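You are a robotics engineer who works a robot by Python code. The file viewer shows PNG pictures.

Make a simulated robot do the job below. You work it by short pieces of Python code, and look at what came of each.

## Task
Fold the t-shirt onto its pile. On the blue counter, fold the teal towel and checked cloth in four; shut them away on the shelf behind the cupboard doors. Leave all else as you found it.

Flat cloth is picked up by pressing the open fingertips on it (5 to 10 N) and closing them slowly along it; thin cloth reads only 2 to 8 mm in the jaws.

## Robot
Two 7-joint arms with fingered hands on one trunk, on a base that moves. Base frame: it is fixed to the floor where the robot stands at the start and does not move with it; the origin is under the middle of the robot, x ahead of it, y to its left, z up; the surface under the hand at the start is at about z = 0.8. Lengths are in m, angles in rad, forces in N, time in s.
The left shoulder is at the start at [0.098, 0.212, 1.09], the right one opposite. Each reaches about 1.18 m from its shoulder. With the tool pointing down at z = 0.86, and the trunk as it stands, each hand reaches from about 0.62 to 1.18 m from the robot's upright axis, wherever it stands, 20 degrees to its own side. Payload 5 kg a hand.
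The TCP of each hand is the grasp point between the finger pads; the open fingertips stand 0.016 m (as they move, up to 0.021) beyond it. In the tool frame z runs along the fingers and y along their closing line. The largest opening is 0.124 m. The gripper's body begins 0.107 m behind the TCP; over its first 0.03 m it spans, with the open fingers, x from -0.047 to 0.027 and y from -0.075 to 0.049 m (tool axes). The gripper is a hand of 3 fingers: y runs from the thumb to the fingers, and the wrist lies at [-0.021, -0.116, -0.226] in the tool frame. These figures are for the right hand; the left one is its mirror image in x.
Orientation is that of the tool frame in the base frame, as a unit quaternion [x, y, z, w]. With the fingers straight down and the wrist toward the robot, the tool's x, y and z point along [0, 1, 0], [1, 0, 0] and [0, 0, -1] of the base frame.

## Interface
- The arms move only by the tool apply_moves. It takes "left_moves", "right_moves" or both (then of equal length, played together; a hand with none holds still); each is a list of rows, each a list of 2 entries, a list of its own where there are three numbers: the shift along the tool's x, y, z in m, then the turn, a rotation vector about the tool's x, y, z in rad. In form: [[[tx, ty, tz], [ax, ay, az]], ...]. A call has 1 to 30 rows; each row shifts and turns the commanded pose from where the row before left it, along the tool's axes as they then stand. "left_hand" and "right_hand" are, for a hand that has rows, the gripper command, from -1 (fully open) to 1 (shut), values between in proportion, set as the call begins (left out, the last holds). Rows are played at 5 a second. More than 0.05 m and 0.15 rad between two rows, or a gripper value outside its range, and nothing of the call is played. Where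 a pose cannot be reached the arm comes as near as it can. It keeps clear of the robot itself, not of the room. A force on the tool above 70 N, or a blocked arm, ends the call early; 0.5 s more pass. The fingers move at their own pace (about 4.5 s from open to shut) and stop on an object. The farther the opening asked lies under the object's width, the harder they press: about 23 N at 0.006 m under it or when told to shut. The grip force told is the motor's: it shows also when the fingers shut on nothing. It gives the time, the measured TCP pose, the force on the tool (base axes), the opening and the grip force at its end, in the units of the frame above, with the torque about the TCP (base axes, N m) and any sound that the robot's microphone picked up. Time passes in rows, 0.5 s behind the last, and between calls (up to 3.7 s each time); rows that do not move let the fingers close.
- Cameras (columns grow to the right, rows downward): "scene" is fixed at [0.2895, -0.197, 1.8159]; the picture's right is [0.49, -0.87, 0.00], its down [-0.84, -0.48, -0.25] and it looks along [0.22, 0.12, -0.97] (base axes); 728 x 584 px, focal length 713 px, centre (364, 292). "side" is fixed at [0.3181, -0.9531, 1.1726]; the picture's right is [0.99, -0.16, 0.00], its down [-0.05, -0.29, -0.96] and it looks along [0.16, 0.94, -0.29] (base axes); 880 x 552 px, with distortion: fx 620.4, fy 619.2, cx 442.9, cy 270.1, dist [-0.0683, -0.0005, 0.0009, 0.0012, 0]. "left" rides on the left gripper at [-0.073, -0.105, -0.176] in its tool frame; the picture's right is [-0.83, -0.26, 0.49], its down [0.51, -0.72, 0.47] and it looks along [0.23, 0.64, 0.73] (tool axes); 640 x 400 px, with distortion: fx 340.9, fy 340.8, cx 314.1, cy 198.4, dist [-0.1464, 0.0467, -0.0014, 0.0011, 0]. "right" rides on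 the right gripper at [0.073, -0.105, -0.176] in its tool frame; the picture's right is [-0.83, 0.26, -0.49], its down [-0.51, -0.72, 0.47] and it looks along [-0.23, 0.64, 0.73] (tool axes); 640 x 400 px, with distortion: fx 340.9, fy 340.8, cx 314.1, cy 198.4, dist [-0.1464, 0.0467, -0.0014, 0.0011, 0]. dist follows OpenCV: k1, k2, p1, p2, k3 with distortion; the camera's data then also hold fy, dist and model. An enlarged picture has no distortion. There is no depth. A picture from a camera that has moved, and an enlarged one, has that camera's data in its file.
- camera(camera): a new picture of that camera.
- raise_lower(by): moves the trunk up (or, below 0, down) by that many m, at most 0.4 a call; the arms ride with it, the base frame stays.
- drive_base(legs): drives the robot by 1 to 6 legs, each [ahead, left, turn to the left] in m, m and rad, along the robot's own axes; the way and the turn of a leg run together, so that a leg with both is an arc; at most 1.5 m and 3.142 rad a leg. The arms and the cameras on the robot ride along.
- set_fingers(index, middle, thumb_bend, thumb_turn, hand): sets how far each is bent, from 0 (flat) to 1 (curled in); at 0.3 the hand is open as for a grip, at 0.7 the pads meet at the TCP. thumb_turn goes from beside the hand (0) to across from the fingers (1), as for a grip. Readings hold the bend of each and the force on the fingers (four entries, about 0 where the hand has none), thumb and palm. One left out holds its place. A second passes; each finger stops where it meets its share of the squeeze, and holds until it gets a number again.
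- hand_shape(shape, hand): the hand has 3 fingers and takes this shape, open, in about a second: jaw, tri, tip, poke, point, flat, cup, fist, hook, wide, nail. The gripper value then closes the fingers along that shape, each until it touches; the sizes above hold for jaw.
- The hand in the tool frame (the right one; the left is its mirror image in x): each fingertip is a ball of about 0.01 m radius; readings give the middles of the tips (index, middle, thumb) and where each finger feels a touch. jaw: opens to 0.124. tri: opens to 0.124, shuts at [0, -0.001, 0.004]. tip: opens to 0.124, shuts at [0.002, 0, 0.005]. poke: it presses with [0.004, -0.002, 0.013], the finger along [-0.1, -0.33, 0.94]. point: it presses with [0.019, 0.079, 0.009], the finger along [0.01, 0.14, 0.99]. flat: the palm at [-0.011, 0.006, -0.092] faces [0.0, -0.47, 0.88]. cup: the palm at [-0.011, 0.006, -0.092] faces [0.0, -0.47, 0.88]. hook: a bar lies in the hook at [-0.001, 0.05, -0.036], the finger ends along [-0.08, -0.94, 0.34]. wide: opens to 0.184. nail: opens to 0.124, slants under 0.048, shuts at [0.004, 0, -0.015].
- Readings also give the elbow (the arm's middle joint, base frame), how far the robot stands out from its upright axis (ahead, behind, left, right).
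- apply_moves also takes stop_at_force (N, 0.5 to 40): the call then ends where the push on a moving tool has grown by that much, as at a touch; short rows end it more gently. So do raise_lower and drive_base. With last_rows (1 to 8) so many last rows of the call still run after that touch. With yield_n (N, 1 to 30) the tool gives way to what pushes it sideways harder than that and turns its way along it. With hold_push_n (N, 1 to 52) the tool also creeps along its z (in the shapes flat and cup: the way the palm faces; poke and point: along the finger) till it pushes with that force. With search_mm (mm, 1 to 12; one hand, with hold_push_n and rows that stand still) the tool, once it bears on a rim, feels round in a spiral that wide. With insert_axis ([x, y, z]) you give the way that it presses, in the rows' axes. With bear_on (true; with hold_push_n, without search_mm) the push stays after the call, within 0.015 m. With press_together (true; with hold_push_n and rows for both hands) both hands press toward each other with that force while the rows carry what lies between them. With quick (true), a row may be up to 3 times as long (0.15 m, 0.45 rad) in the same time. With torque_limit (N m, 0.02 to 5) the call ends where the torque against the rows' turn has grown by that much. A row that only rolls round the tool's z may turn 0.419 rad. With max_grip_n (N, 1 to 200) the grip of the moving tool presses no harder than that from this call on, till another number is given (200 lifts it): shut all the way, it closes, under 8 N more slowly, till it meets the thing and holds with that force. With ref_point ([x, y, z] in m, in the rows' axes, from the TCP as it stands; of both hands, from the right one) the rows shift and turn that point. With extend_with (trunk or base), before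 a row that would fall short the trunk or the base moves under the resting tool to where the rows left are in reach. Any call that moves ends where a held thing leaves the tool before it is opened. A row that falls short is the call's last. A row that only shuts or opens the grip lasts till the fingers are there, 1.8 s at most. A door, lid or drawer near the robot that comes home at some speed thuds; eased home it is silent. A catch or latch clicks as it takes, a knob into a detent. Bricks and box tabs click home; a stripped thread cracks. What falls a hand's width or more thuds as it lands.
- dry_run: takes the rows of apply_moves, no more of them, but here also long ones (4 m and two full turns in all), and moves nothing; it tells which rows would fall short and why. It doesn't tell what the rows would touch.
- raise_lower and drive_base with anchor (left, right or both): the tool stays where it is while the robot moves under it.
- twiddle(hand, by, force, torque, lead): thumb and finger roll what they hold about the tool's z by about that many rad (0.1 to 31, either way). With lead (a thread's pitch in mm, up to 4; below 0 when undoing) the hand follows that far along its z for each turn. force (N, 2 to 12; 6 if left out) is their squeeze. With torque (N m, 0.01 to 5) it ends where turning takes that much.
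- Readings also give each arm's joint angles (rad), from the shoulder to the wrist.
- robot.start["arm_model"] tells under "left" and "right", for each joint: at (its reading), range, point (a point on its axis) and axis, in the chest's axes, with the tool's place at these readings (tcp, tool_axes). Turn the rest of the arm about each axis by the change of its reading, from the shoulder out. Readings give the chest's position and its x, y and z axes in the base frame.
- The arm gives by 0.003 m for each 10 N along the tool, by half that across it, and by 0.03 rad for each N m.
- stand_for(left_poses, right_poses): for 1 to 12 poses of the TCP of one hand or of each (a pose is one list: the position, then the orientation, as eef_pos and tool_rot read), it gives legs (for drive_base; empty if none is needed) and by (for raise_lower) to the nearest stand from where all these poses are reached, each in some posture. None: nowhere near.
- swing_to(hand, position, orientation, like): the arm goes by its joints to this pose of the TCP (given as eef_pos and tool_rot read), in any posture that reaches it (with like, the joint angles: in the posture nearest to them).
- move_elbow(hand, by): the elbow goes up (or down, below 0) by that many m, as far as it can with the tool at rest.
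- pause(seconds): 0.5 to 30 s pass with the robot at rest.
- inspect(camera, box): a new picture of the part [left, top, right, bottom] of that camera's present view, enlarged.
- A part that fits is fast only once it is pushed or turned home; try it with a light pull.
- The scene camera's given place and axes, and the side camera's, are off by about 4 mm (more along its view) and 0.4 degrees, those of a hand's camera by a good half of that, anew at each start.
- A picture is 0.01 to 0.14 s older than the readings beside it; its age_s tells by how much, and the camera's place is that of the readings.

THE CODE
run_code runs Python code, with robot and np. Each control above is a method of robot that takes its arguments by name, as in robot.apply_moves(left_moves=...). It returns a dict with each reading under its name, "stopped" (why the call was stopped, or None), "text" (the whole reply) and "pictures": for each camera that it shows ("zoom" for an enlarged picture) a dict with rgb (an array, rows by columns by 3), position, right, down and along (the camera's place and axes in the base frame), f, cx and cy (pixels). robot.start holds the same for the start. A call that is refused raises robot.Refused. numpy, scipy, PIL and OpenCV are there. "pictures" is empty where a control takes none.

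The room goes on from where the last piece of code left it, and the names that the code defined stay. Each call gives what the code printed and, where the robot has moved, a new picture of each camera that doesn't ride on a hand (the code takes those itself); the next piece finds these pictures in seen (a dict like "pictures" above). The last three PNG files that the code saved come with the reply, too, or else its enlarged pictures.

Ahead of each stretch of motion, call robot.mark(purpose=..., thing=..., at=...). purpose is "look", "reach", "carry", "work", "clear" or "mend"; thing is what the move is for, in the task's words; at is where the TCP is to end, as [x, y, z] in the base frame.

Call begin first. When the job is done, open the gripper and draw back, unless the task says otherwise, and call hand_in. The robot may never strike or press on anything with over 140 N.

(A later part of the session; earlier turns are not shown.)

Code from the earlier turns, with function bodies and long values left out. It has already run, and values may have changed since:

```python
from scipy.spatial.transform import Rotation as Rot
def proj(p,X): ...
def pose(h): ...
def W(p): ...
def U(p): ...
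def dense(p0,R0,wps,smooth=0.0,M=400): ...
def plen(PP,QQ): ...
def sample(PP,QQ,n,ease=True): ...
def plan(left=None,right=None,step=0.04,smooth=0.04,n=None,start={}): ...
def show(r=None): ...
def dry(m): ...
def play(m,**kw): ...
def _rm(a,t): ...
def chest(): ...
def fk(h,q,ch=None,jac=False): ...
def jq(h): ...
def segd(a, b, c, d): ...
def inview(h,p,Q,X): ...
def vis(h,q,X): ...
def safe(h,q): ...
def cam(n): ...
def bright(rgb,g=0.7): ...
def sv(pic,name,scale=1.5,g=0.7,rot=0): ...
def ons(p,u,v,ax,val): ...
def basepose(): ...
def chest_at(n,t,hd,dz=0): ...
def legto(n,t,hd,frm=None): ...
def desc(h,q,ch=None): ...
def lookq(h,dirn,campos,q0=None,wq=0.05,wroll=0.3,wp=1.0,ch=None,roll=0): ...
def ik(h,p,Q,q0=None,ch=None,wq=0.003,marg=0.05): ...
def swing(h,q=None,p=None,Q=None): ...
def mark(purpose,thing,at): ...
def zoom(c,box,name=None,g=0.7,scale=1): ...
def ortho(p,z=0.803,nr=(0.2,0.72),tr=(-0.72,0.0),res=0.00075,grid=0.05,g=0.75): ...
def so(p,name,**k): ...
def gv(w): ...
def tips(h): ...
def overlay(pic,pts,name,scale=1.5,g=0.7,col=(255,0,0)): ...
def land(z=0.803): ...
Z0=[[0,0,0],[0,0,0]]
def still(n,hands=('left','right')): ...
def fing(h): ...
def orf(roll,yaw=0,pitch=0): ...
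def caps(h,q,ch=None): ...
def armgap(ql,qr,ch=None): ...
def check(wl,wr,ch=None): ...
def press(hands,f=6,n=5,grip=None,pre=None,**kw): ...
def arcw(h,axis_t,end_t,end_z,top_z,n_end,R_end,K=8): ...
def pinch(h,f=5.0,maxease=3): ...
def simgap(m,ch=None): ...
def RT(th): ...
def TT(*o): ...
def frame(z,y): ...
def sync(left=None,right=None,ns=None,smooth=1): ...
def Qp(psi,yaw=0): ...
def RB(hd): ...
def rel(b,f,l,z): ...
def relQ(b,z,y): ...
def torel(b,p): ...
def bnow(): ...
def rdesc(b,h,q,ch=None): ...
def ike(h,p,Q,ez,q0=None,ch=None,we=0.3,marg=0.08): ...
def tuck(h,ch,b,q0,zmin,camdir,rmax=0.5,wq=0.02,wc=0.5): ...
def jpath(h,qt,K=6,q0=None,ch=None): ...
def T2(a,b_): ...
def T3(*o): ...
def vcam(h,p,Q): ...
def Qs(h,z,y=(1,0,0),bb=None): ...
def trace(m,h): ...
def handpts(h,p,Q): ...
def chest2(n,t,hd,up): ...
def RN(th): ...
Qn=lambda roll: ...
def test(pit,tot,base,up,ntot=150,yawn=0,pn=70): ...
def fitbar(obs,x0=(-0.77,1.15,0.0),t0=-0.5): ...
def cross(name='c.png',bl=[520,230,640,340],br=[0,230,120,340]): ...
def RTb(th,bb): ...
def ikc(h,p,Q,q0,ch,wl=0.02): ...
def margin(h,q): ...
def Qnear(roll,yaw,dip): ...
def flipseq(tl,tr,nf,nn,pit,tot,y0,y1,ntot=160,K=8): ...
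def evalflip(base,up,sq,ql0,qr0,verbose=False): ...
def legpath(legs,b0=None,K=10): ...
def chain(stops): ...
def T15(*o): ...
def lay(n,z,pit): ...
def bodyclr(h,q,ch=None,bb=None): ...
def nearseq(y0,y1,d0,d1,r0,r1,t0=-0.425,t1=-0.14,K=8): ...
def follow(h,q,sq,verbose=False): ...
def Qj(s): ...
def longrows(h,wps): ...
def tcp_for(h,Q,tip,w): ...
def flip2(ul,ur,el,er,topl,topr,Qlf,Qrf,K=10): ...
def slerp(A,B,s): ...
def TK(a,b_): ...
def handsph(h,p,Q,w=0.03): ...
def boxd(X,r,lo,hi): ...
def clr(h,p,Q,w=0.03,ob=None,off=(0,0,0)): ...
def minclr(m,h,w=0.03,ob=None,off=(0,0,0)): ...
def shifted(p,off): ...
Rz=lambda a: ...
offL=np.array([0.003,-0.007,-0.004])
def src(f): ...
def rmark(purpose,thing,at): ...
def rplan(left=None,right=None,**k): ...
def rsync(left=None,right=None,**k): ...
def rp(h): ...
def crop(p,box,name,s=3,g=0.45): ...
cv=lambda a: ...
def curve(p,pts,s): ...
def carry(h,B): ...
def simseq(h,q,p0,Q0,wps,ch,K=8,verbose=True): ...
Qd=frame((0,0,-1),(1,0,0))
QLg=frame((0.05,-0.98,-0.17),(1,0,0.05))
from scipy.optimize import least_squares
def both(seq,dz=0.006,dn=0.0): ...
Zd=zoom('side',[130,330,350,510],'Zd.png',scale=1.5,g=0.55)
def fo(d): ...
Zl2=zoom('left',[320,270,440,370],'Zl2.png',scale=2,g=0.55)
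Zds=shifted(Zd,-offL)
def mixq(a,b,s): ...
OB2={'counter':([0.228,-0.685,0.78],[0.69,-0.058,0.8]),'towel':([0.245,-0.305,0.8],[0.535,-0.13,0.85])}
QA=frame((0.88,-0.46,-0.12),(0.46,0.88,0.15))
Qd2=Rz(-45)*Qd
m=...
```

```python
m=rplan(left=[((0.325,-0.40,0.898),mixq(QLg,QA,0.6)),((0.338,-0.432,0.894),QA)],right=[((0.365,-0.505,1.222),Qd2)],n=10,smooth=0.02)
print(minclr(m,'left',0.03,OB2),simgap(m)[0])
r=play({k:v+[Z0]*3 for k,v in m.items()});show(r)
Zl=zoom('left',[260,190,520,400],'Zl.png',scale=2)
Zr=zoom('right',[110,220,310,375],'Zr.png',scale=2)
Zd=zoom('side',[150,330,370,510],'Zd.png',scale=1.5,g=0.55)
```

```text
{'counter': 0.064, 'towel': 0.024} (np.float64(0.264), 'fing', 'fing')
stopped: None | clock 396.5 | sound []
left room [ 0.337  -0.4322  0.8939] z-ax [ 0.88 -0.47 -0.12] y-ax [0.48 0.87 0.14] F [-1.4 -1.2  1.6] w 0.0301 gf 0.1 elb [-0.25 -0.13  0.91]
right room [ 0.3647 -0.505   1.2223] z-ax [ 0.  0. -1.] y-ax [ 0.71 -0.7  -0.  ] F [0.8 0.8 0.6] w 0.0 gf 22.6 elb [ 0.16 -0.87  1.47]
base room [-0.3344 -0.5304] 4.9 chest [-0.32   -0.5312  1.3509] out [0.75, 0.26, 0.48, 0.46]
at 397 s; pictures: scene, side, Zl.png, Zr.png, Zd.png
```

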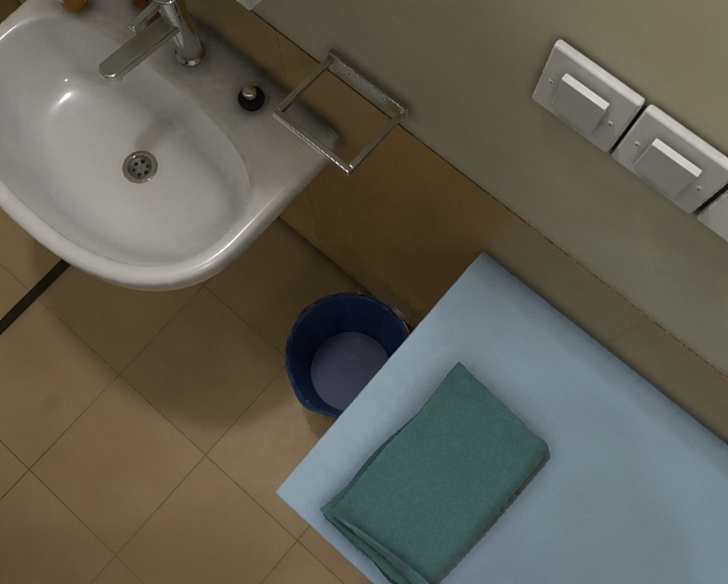

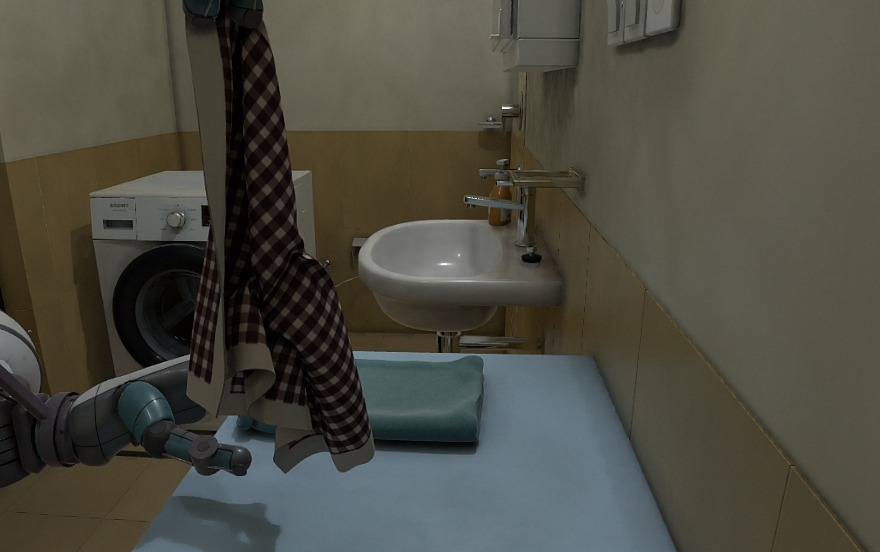

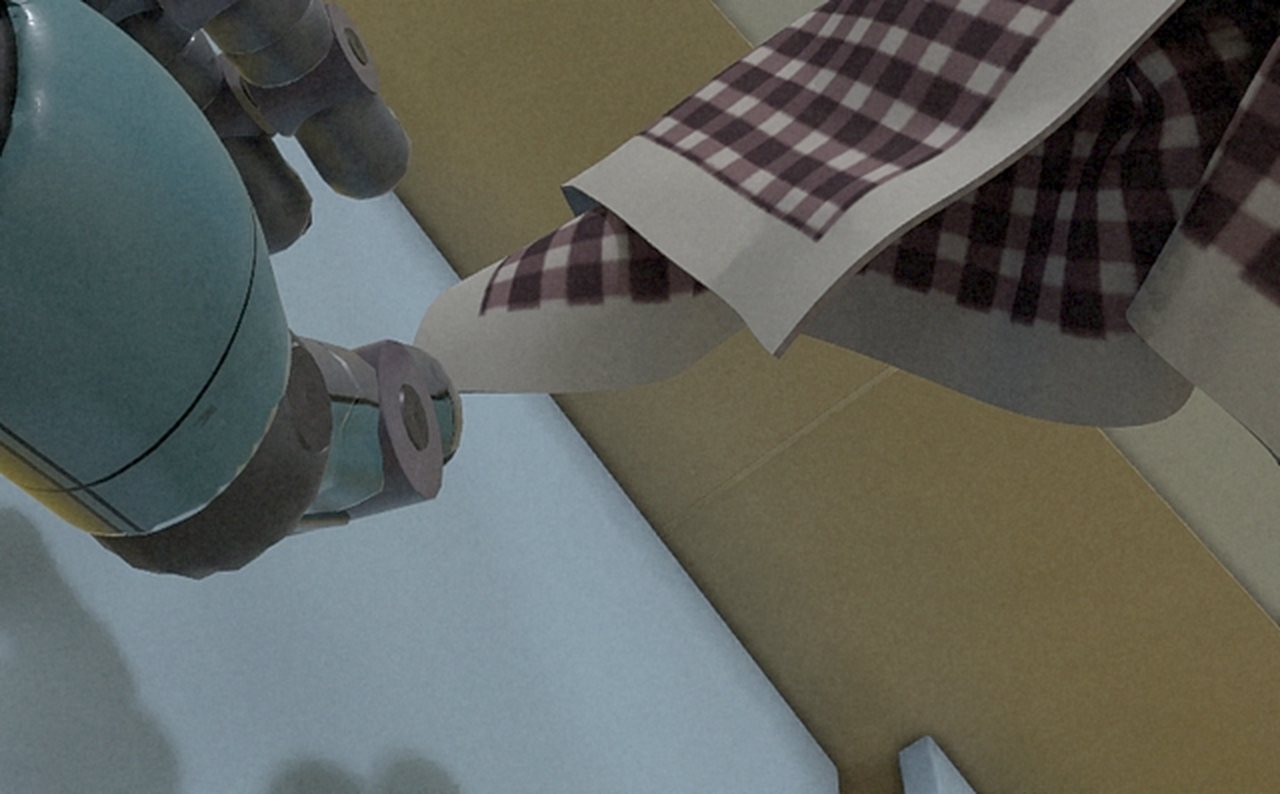

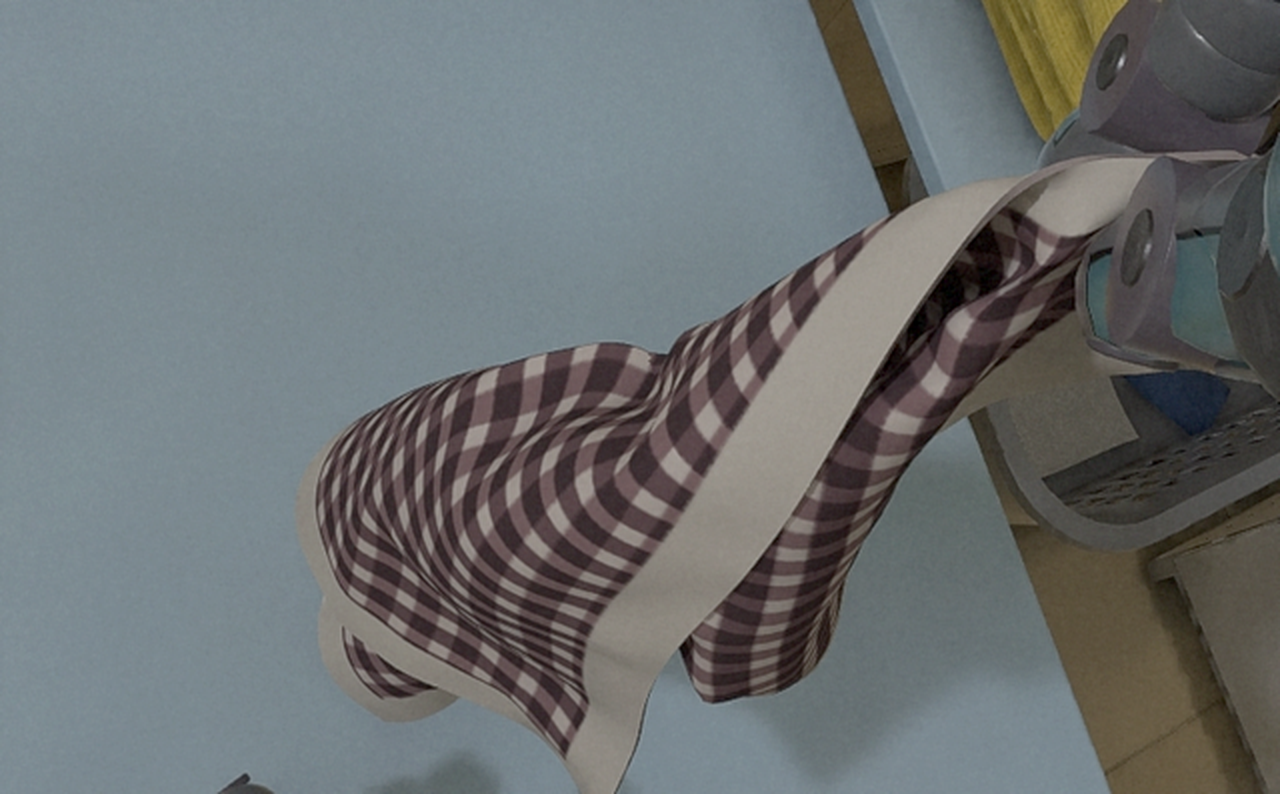

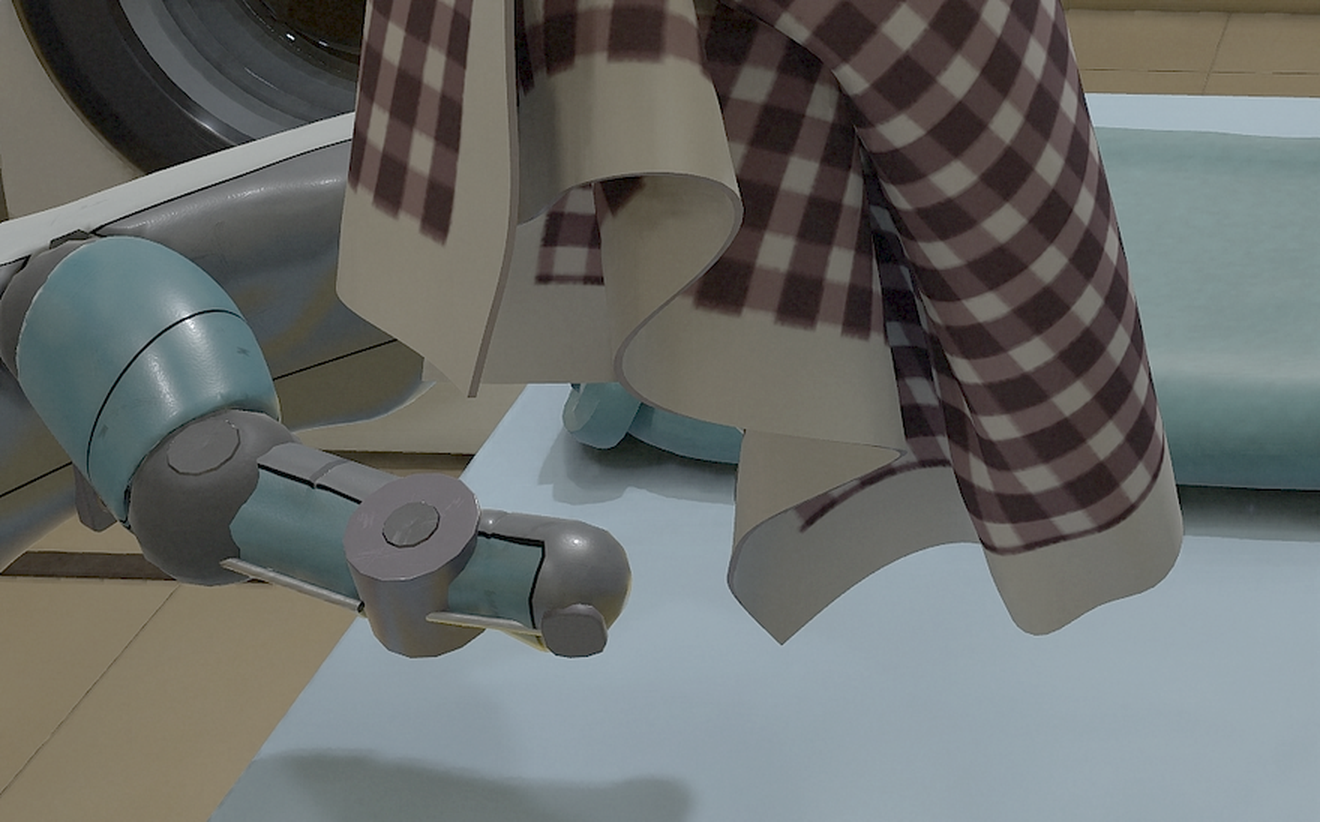

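```python
th=tips('left')[2:3]
def fs(d): return np.r_[(proj(shifted(Zd,d),th)[0]-np.array([578,570])/1.5).ravel(),100*(d+offL)]
dS=least_squares(fs,-offL).x;print(dS,U(th))
Zds=shifted(Zd,dS)
print('in',TT((Zl,478/2,317/2),(Zds,800/1.5,531/1.5)))
print('long',TT((Zl,775/2,356/2),(Zds,425/1.5,382/1.5)),TT((Zl,818/2,241/2),(Zds,535/1.5,283/1.5)))
HL=np.array([(420,392),(460,392),(550,393),(620,388),(680,368),(745,328)])/2
for u,v in[(781,645),(750,612),(728,580),(736,500),(745,435)]:
    ts=np.arange(-0.53,-0.43,0.001);e=[]
    for t in ts:
        uv=proj(Zl,W(ons(Zds,u/1.5,v/1.5,1,t)))[0][0];e.append(abs(uv[1]-np.interp(uv[0],HL[:,0],HL[:,1])))
    t=ts[int(np.argmin(e))];X=ons(Zds,u/1.5,v/1.5,1,t);print((u,v),X,proj(Zl,W(X))[0][0]*2,round(min(e),1))
print([ons(Zds,u/1.5,v/1.5,1,-0.462).round(3) for u,v in[(840,592),(900,555),(970,541)]])
```

```text
[ 0.0009  0.0044 -0.0023] [[ 0.328  -0.4564  0.8905]]
in (array([ 0.3678, -0.4538,  0.8997]), [0.0018, 0.0018])
long (array([ 0.3196, -0.485 ,  0.9466]), [0.0021, 0.0021]) (array([ 0.336 , -0.4778,  0.961 ]), [0.0024, 0.0024])
(781, 645) [ 0.3586 -0.444   0.8672] [314.1216 391.4201] 0.3
(750, 612) [ 0.3566 -0.453   0.8803] [385.7901 392.7412] 0.4
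(728, 580) [ 0.3561 -0.461   0.8923] [456.0887 391.5653] 0.2
(736, 500) [ 0.3658 -0.481   0.9211] [648.8274 377.5321] 0.4
(745, 435) [ 0.3693 -0.484   0.9351] [718.8414 342.8314] 0.6
[array([ 0.376, -0.462,  0.891]), array([ 0.387, -0.462,  0.899]), array([ 0.399, -0.462,  0.902])]
at 397 s; pictures: none, as the robot has not moved
```

```python
rmark('mend','checked cloth',(0.368,-0.457,0.905))
m=rplan(left=[((0.350,-0.456,0.900),QA),((0.369,-0.457,0.904),QA)],n=6,smooth=0.008)
r=play(m);show(r)
Zl=zoom('left',[260,190,460,380],'Zl.png',scale=2)
Zd=zoom('side',[200,370,380,510],'Zd.png',scale=1.5,g=0.55)
```

```text
stopped: None | clock 398.5 | sound []
left room [ 0.3697 -0.4567  0.9042] z-ax [ 0.88 -0.45 -0.13] y-ax [0.47 0.87 0.15] F [-1.3 -1.2  1.7] w 0.0301 gf 0.0 elb [-0.22 -0.16  0.9 ]
right room [ 0.3648 -0.5053  1.222 ] z-ax [ 0.  0. -1.] y-ax [ 0.71 -0.7  -0.  ] F [0.9 0.7 0.5] w 0.0 gf 22.7 elb [ 0.16 -0.87  1.47]
base room [-0.3344 -0.5304] 4.9 chest [-0.3199 -0.5313  1.3509] out [0.75, 0.26, 0.45, 0.46]
at 399 s; pictures: scene, side, Zl.png, Zd.png
```

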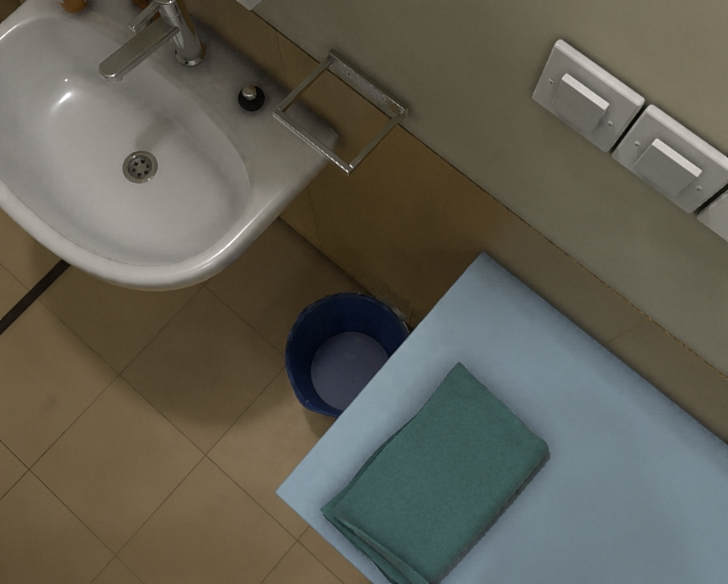

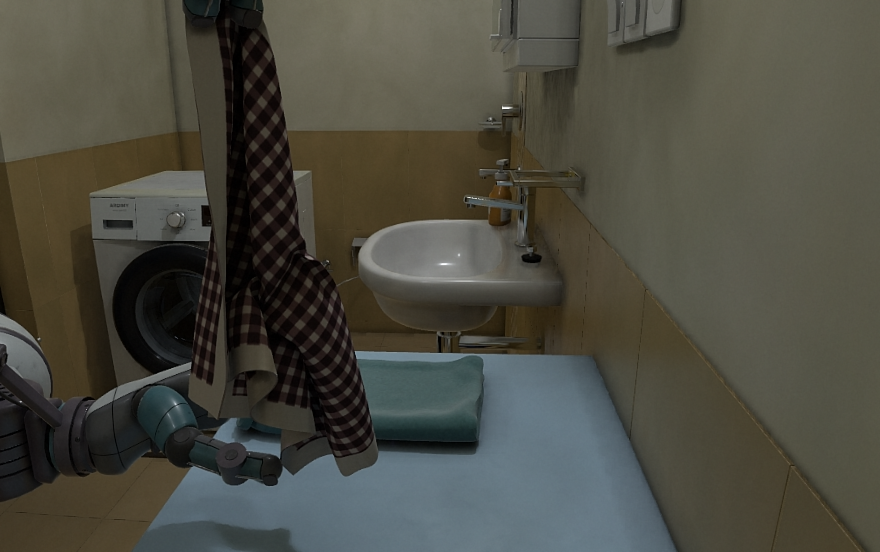

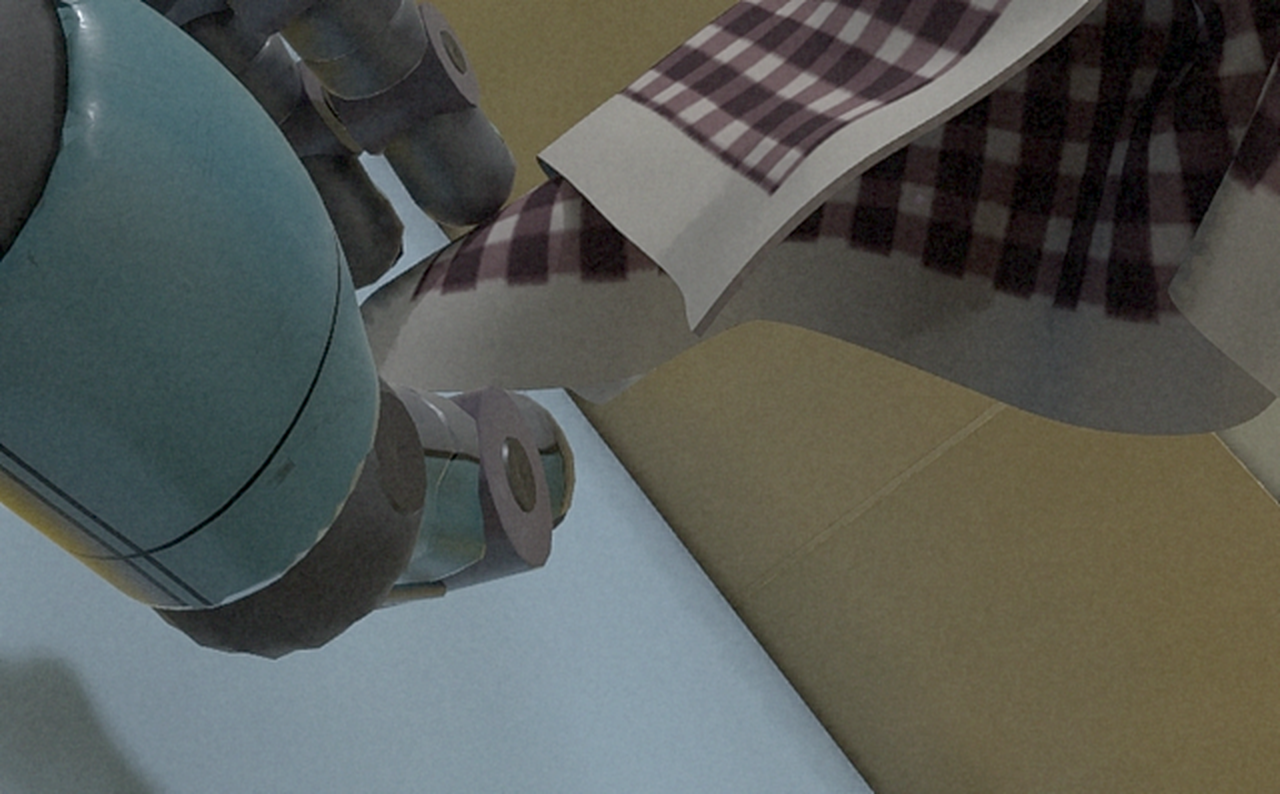

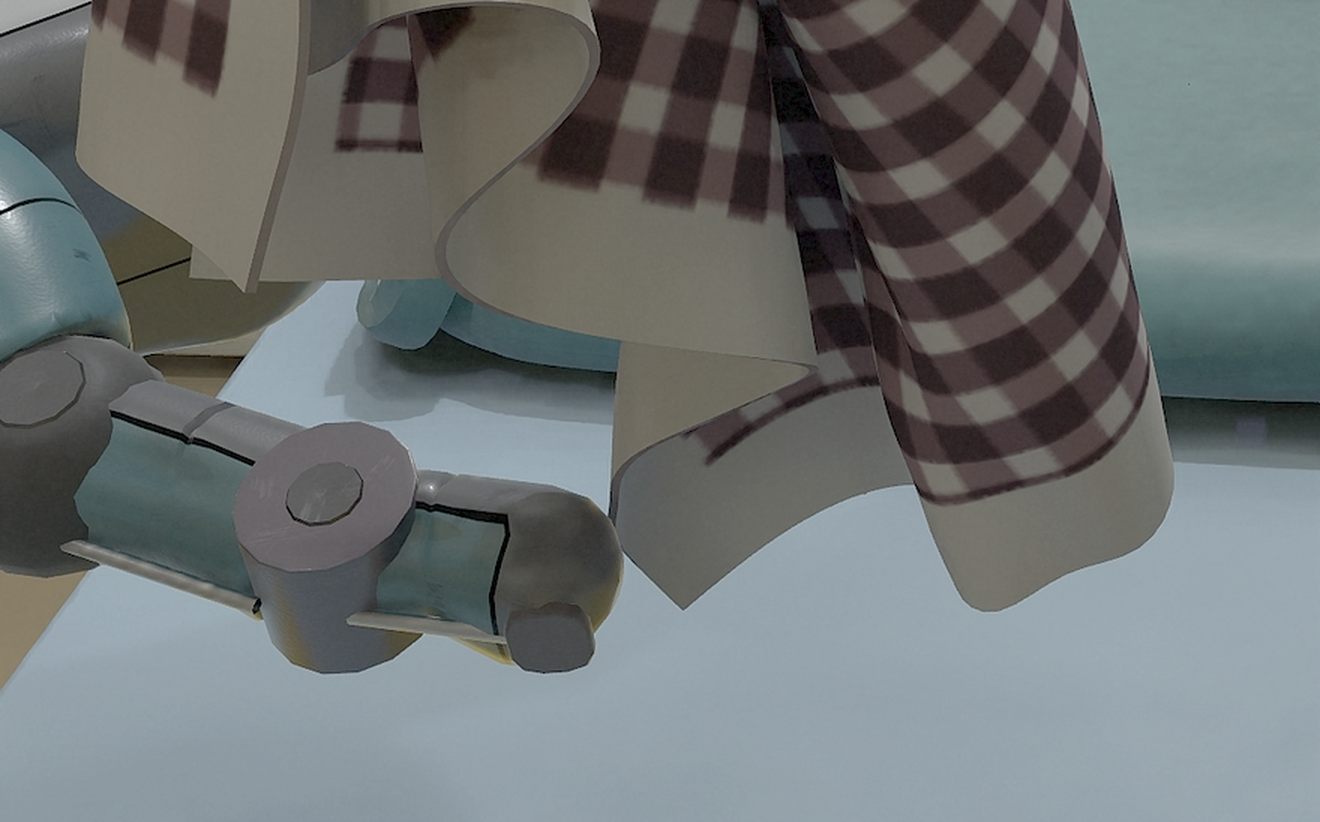

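```python
th=tips('left')[2:3]
def fs(d): return np.r_[(proj(shifted(Zd,d),th)[0]-np.array([557,558])/1.5).ravel(),100*(d+offL)]
dS=least_squares(fs,-offL).x;print(dS,U(tips('left')))
Zds=shifted(Zd,dS)
Xin=TT((Zl,411/2,301/2),(Zds,706/1.5,465/1.5));print('in',Xin)
p_,Q_=pose('left')
tool=lambda X:Q_.inv().apply(W(X)-p_).round(4)
print('in tool',tool(Xin[0]))
HL=np.array([(300,388),(385,387),(470,391),(565,388),(630,378),(690,345)])/2
for u,v in[(684,610),(640,568),(612,515),(614,430),(619,345)]:
    ts=np.arange(-0.53,-0.43,0.001);e=[]
    for t in ts:
        uv=proj(Zl,W(ons(Zds,u/1.5,v/1.5,1,t)))[0][0];e.append(abs(uv[1]-np.interp(uv[0],HL[:,0],HL[:,1])))
    t=ts[int(np.argmin(e))];X=ons(Zds,u/1.5,v/1.5,1,t);print((u,v),X,tool(X),proj(Zl,W(X))[0][0]*2,round(min(e),1))
print([tool(ons(Zds,u/1.5,v/1.5,1,-0.458)) for u,v in[(750,552),(830,507),(912,484)]])
```

```text
[ 0.0007  0.0043 -0.0017] [[ 0.3858 -0.439   0.9151]
 [ 0.3849 -0.4341  0.8929]
 [ 0.3609 -0.481   0.9005]]
in (array([ 0.3737, -0.4532,  0.8993]), [0.0026, 0.0026])
in tool [0.0053 0.0042 0.0026]
(684, 610) [ 0.3627 -0.437   0.8615] [ 0.046   0.0074 -0.0098] [161.7744 388.9135] 0.5
(640, 568) [ 0.3598 -0.446   0.8747] [ 0.0314  0.0002 -0.0098] [238.2083 388.2972] 0.1
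(612, 515) [ 0.361  -0.459   0.8921] [ 0.0118 -0.0079 -0.0051] [365.5986 387.2497] 0.0
(614, 430) [ 0.3695 -0.48    0.9189] [-0.0189 -0.0182  0.0086] [593.1066 381.953 ] 0.9
(619, 345) [ 0.3731 -0.486   0.935 ] [-0.0359 -0.0193  0.0125] [702.5589 345.2884] 0.1
[array([0.0172, 0.0006, 0.0113]), array([0.0096, 0.007 , 0.0204]), array([0.0053, 0.013 , 0.0299])]
at 399 s; pictures: none, as the robot has not moved
```

```python
r=play({'left_moves':[[[-0.001,0.001,0.0045],[0,0,0]]]*2})
r=play({'left_moves':[Z0]*7},left_hand=1);show(r);fing('left')
Zl=zoom('left',[260,190,460,380],'Zl.png',scale=2)
Zd=zoom('side',[200,370,380,510],'Zd.png',scale=1.5,g=0.55)
```

```text
stopped: None | clock 403.3 | sound []
left room [ 0.3788 -0.4598  0.9051] z-ax [ 0.88 -0.45 -0.13] y-ax [0.47 0.87 0.15] F [-1.5 -1.2  1.6] w 0.0 gf 23.3 elb [-0.21 -0.16  0.9 ]
right room [ 0.3649 -0.5053  1.2221] z-ax [ 0.  0. -1.] y-ax [ 0.71 -0.7  -0.  ] F [0.9 0.8 0.6] w 0.0 gf 22.6 elb [ 0.16 -0.87  1.47]
base room [-0.3344 -0.5304] 4.9 chest [-0.3199 -0.5311  1.3509] out [0.75, 0.26, 0.44, 0.46]
left tips [[-0.0083, 0.0051, 0.0049], [0.0147, 0.0023, 0.004], [0.0021, -0.0122, 0.004]] ff [0.0, 0.1, 0.0, 0.1, 0.0, 0.0] bend [0.69, 0.72, 0.7, 1.0]
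at 404 s; pictures: scene, side, Zl.png, Zd.png
```

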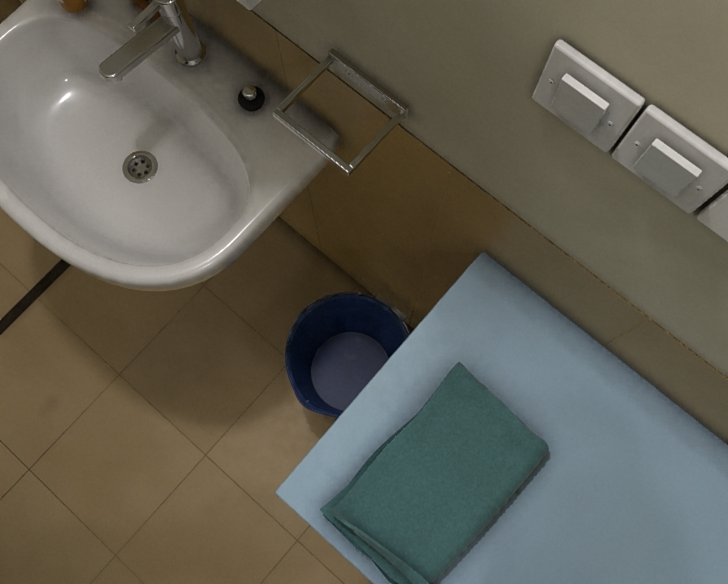

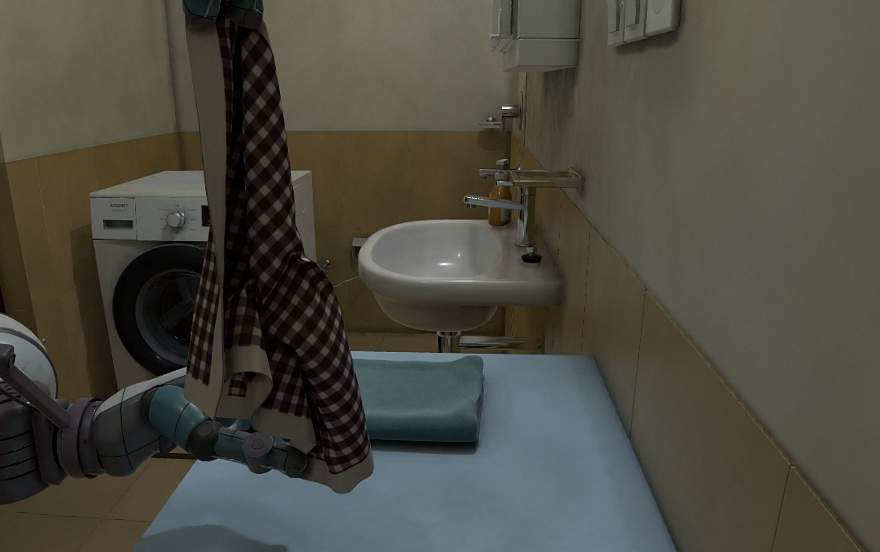

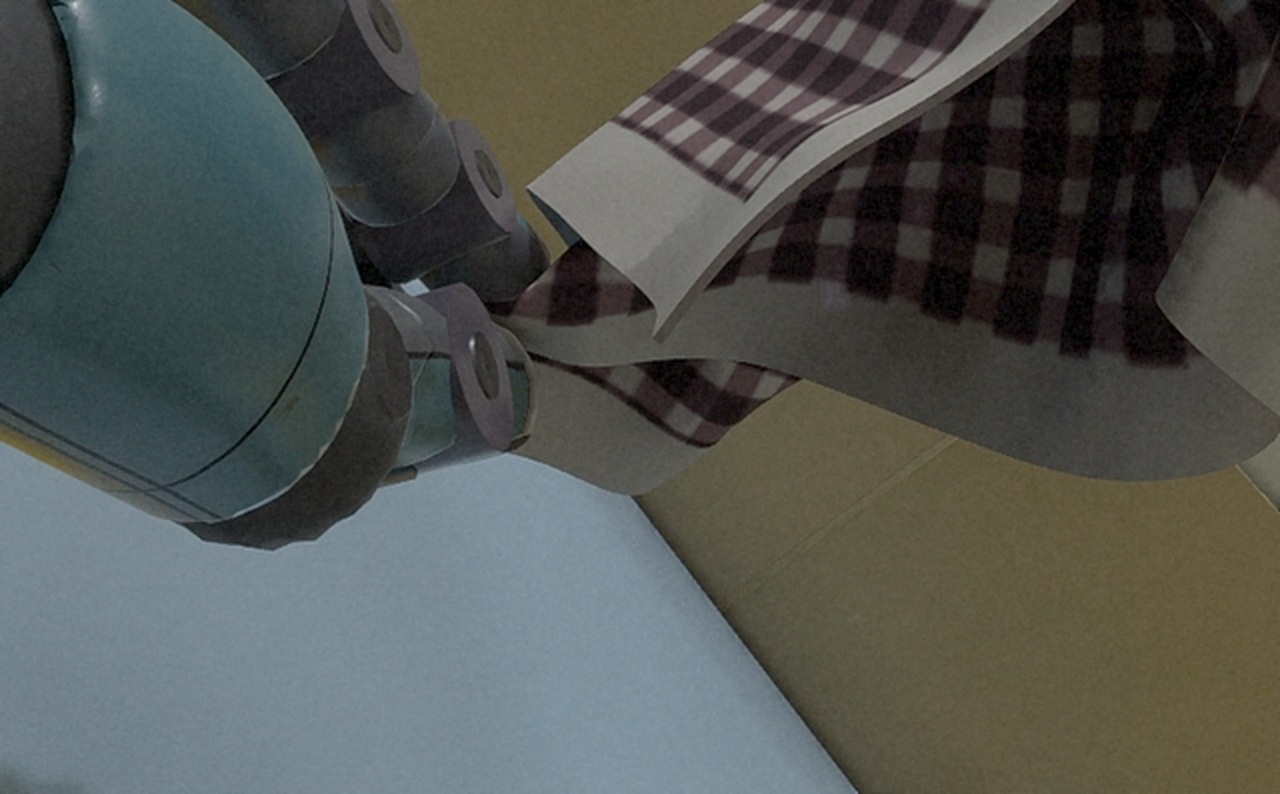

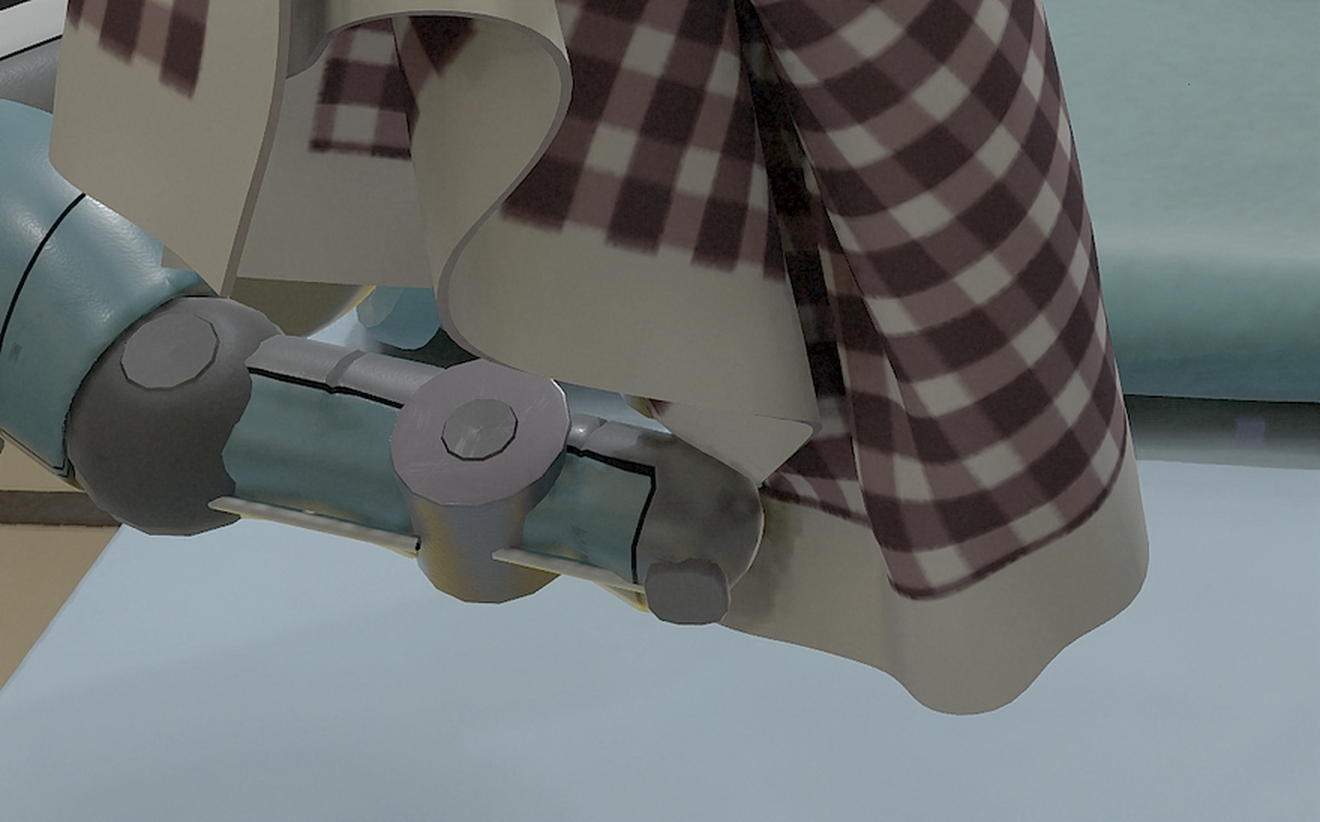

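```python
rmark('mend','checked cloth',(0.379,-0.40,0.90))
m=rplan(left=[((0.379,-0.405,0.900),QA)],right=[((0.365,-0.570,1.222),Qd2)],n=12)
r=play(m,stop_at_force=5);show(r);print(np.linalg.norm(rp('left')-rp('right')))
Zd=zoom('side',[60,0,460,520],'Zd.png',scale=1.5,g=0.55)
Pl=cam('left');sv(Pl,'Pl.png',2);Pr=cam('right');sv(Pr,'Pr.png',2)
```

```text
stopped: None | clock 407.0 | sound []
left room [ 0.3791 -0.4054  0.8998] z-ax [ 0.88 -0.46 -0.12] y-ax [0.47 0.87 0.15] F [-1.6 -1.6  1.8] w 0.0 gf 22.4 elb [-0.22 -0.12  0.92]
right room [ 0.3649 -0.5697  1.2217] z-ax [ 0.  0. -1.] y-ax [ 0.71 -0.71 -0.  ] F [ 0.8  0.8 -0.1] w 0.0 gf 23.4 elb [ 0.13 -0.92  1.51]
base room [-0.3344 -0.5304] 4.9 chest [-0.3202 -0.5311  1.3515] out [0.74, 0.26, 0.49, 0.52]
0.36167540696044004
at 407 s; pictures: scene, side, Zd.png, Pl.png, Pr.png
```

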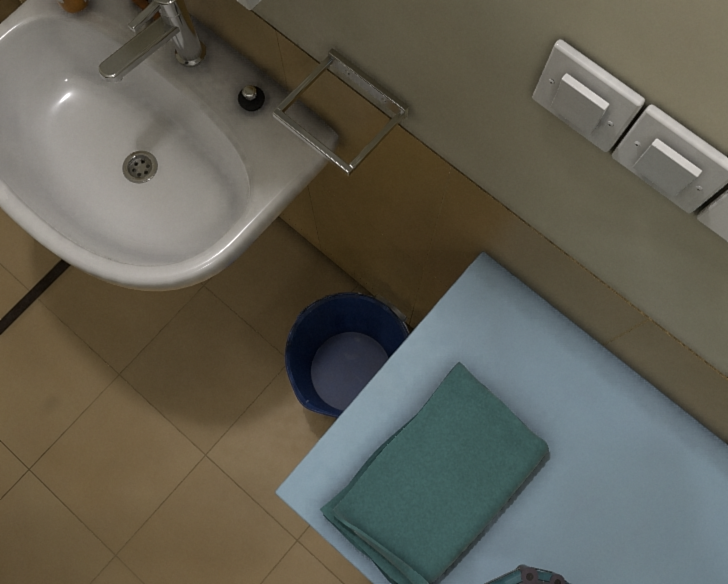

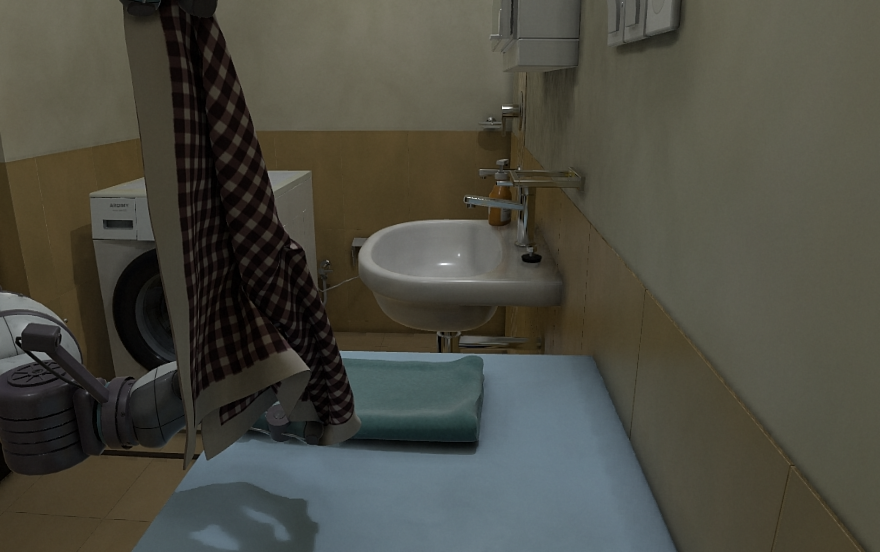

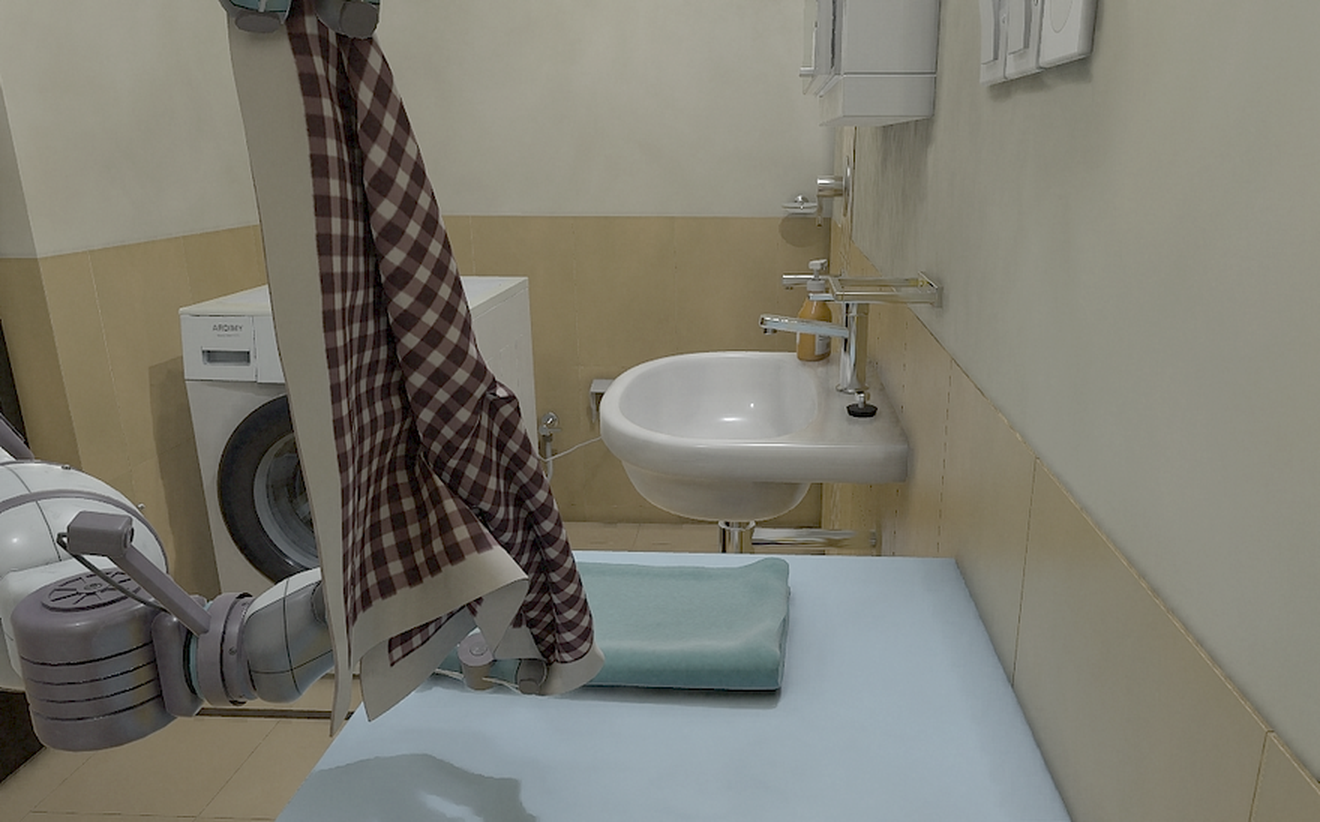

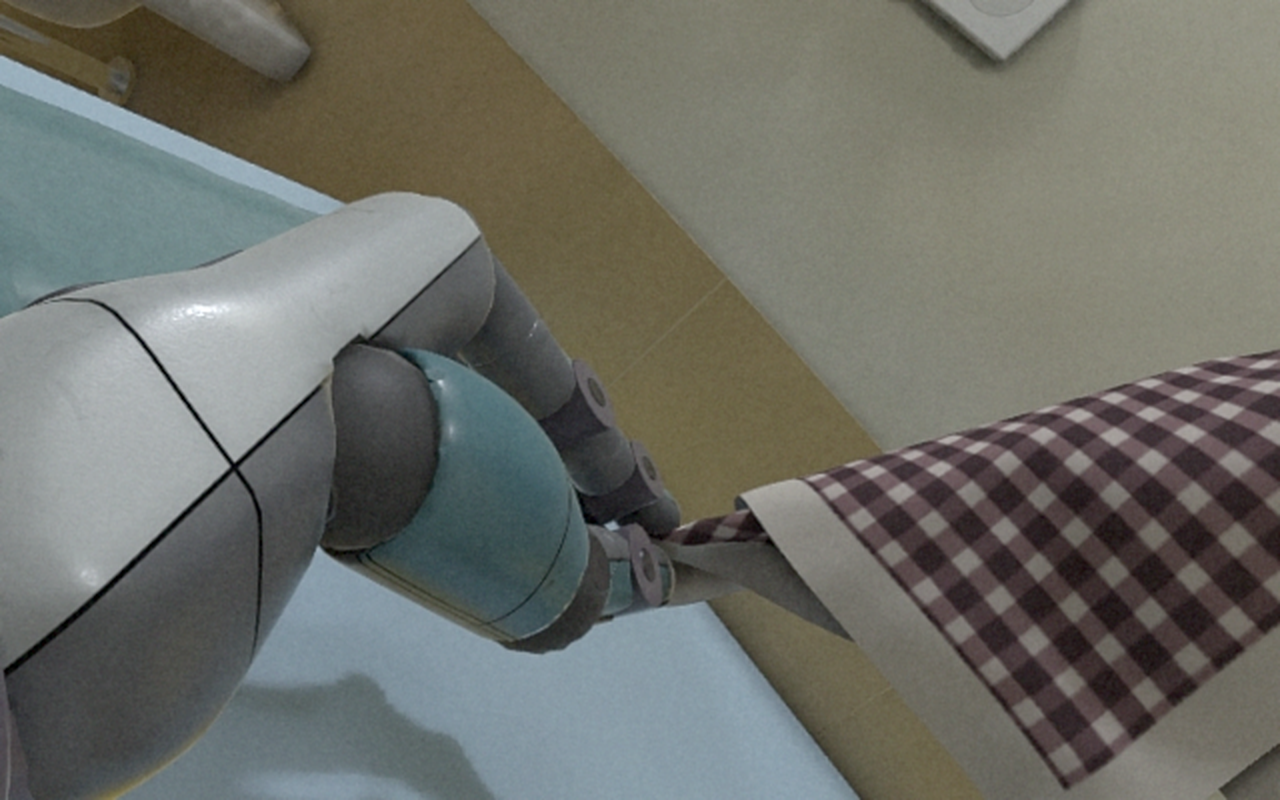

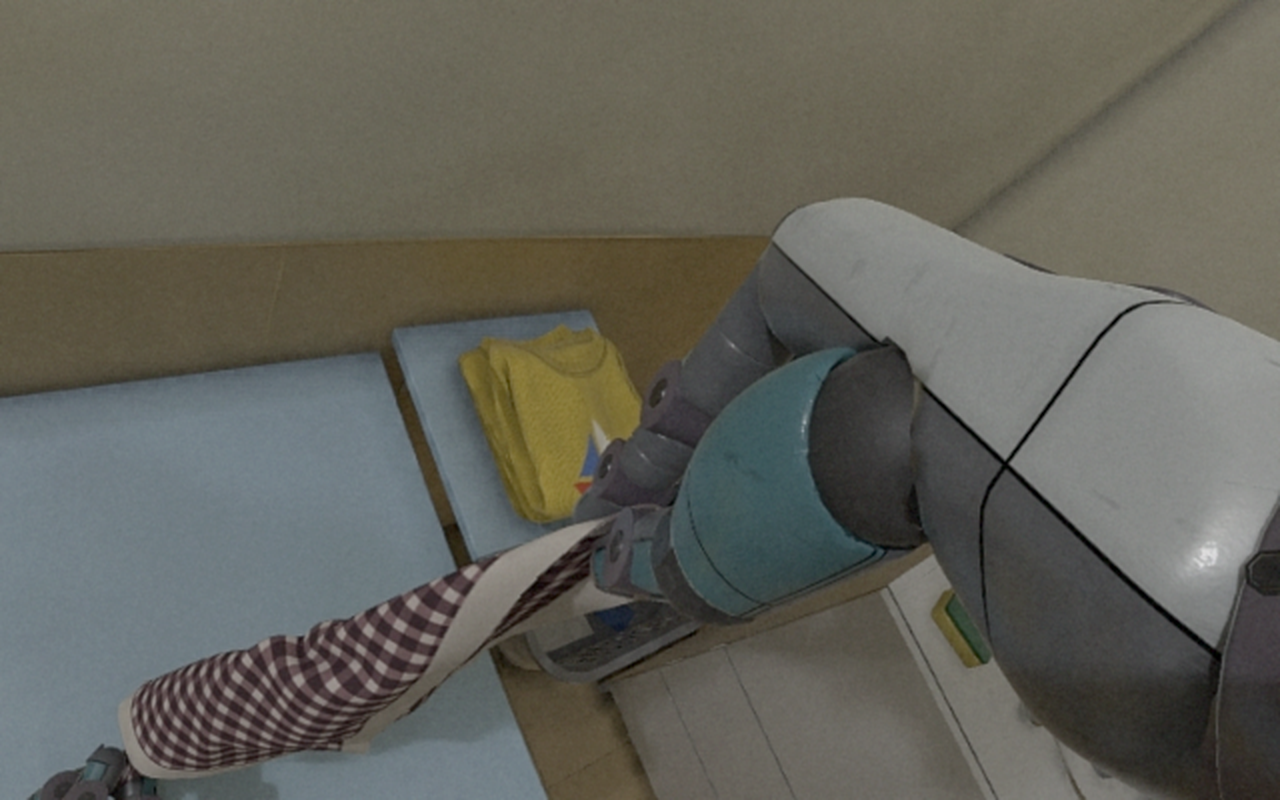

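```python
m=rplan(left=[((0.379,-0.375,0.893),QA)],right=[((0.365,-0.612,1.222),Qd2)],n=10)
r=play(m,stop_at_force=5);show(r);print(np.linalg.norm(rp('left')-rp('right')))
Zd=zoom('side',[100,150,400,480],'Zd.png',scale=1.5,g=0.55)
Pl=cam('left');sv(Pl,'Pl.png',2);Pr=cam('right');sv(Pr,'Pr.png',2)
```

```text
stopped: None | clock 409.8 | sound []
left room [ 0.3792 -0.3761  0.8948] z-ax [ 0.88 -0.46 -0.11] y-ax [0.47 0.87 0.15] F [-1.7 -4.1  5.6] w 0.0 gf 22.4 elb [-0.23 -0.11  0.92]
right room [ 0.3642 -0.6118  1.2205] z-ax [-0. -0. -1.] y-ax [ 0.71 -0.71  0.  ] F [ 0.6  3.6 -3.6] w 0.0 gf 23.2 elb [ 0.12 -0.96  1.5 ]
base room [-0.3344 -0.5305] 4.9 chest [-0.3201 -0.5311  1.351 ] out [0.74, 0.26, 0.51, 0.55]
0.40234321169866893
at 410 s; pictures: scene, side, Zd.png, Pl.png, Pr.png
```

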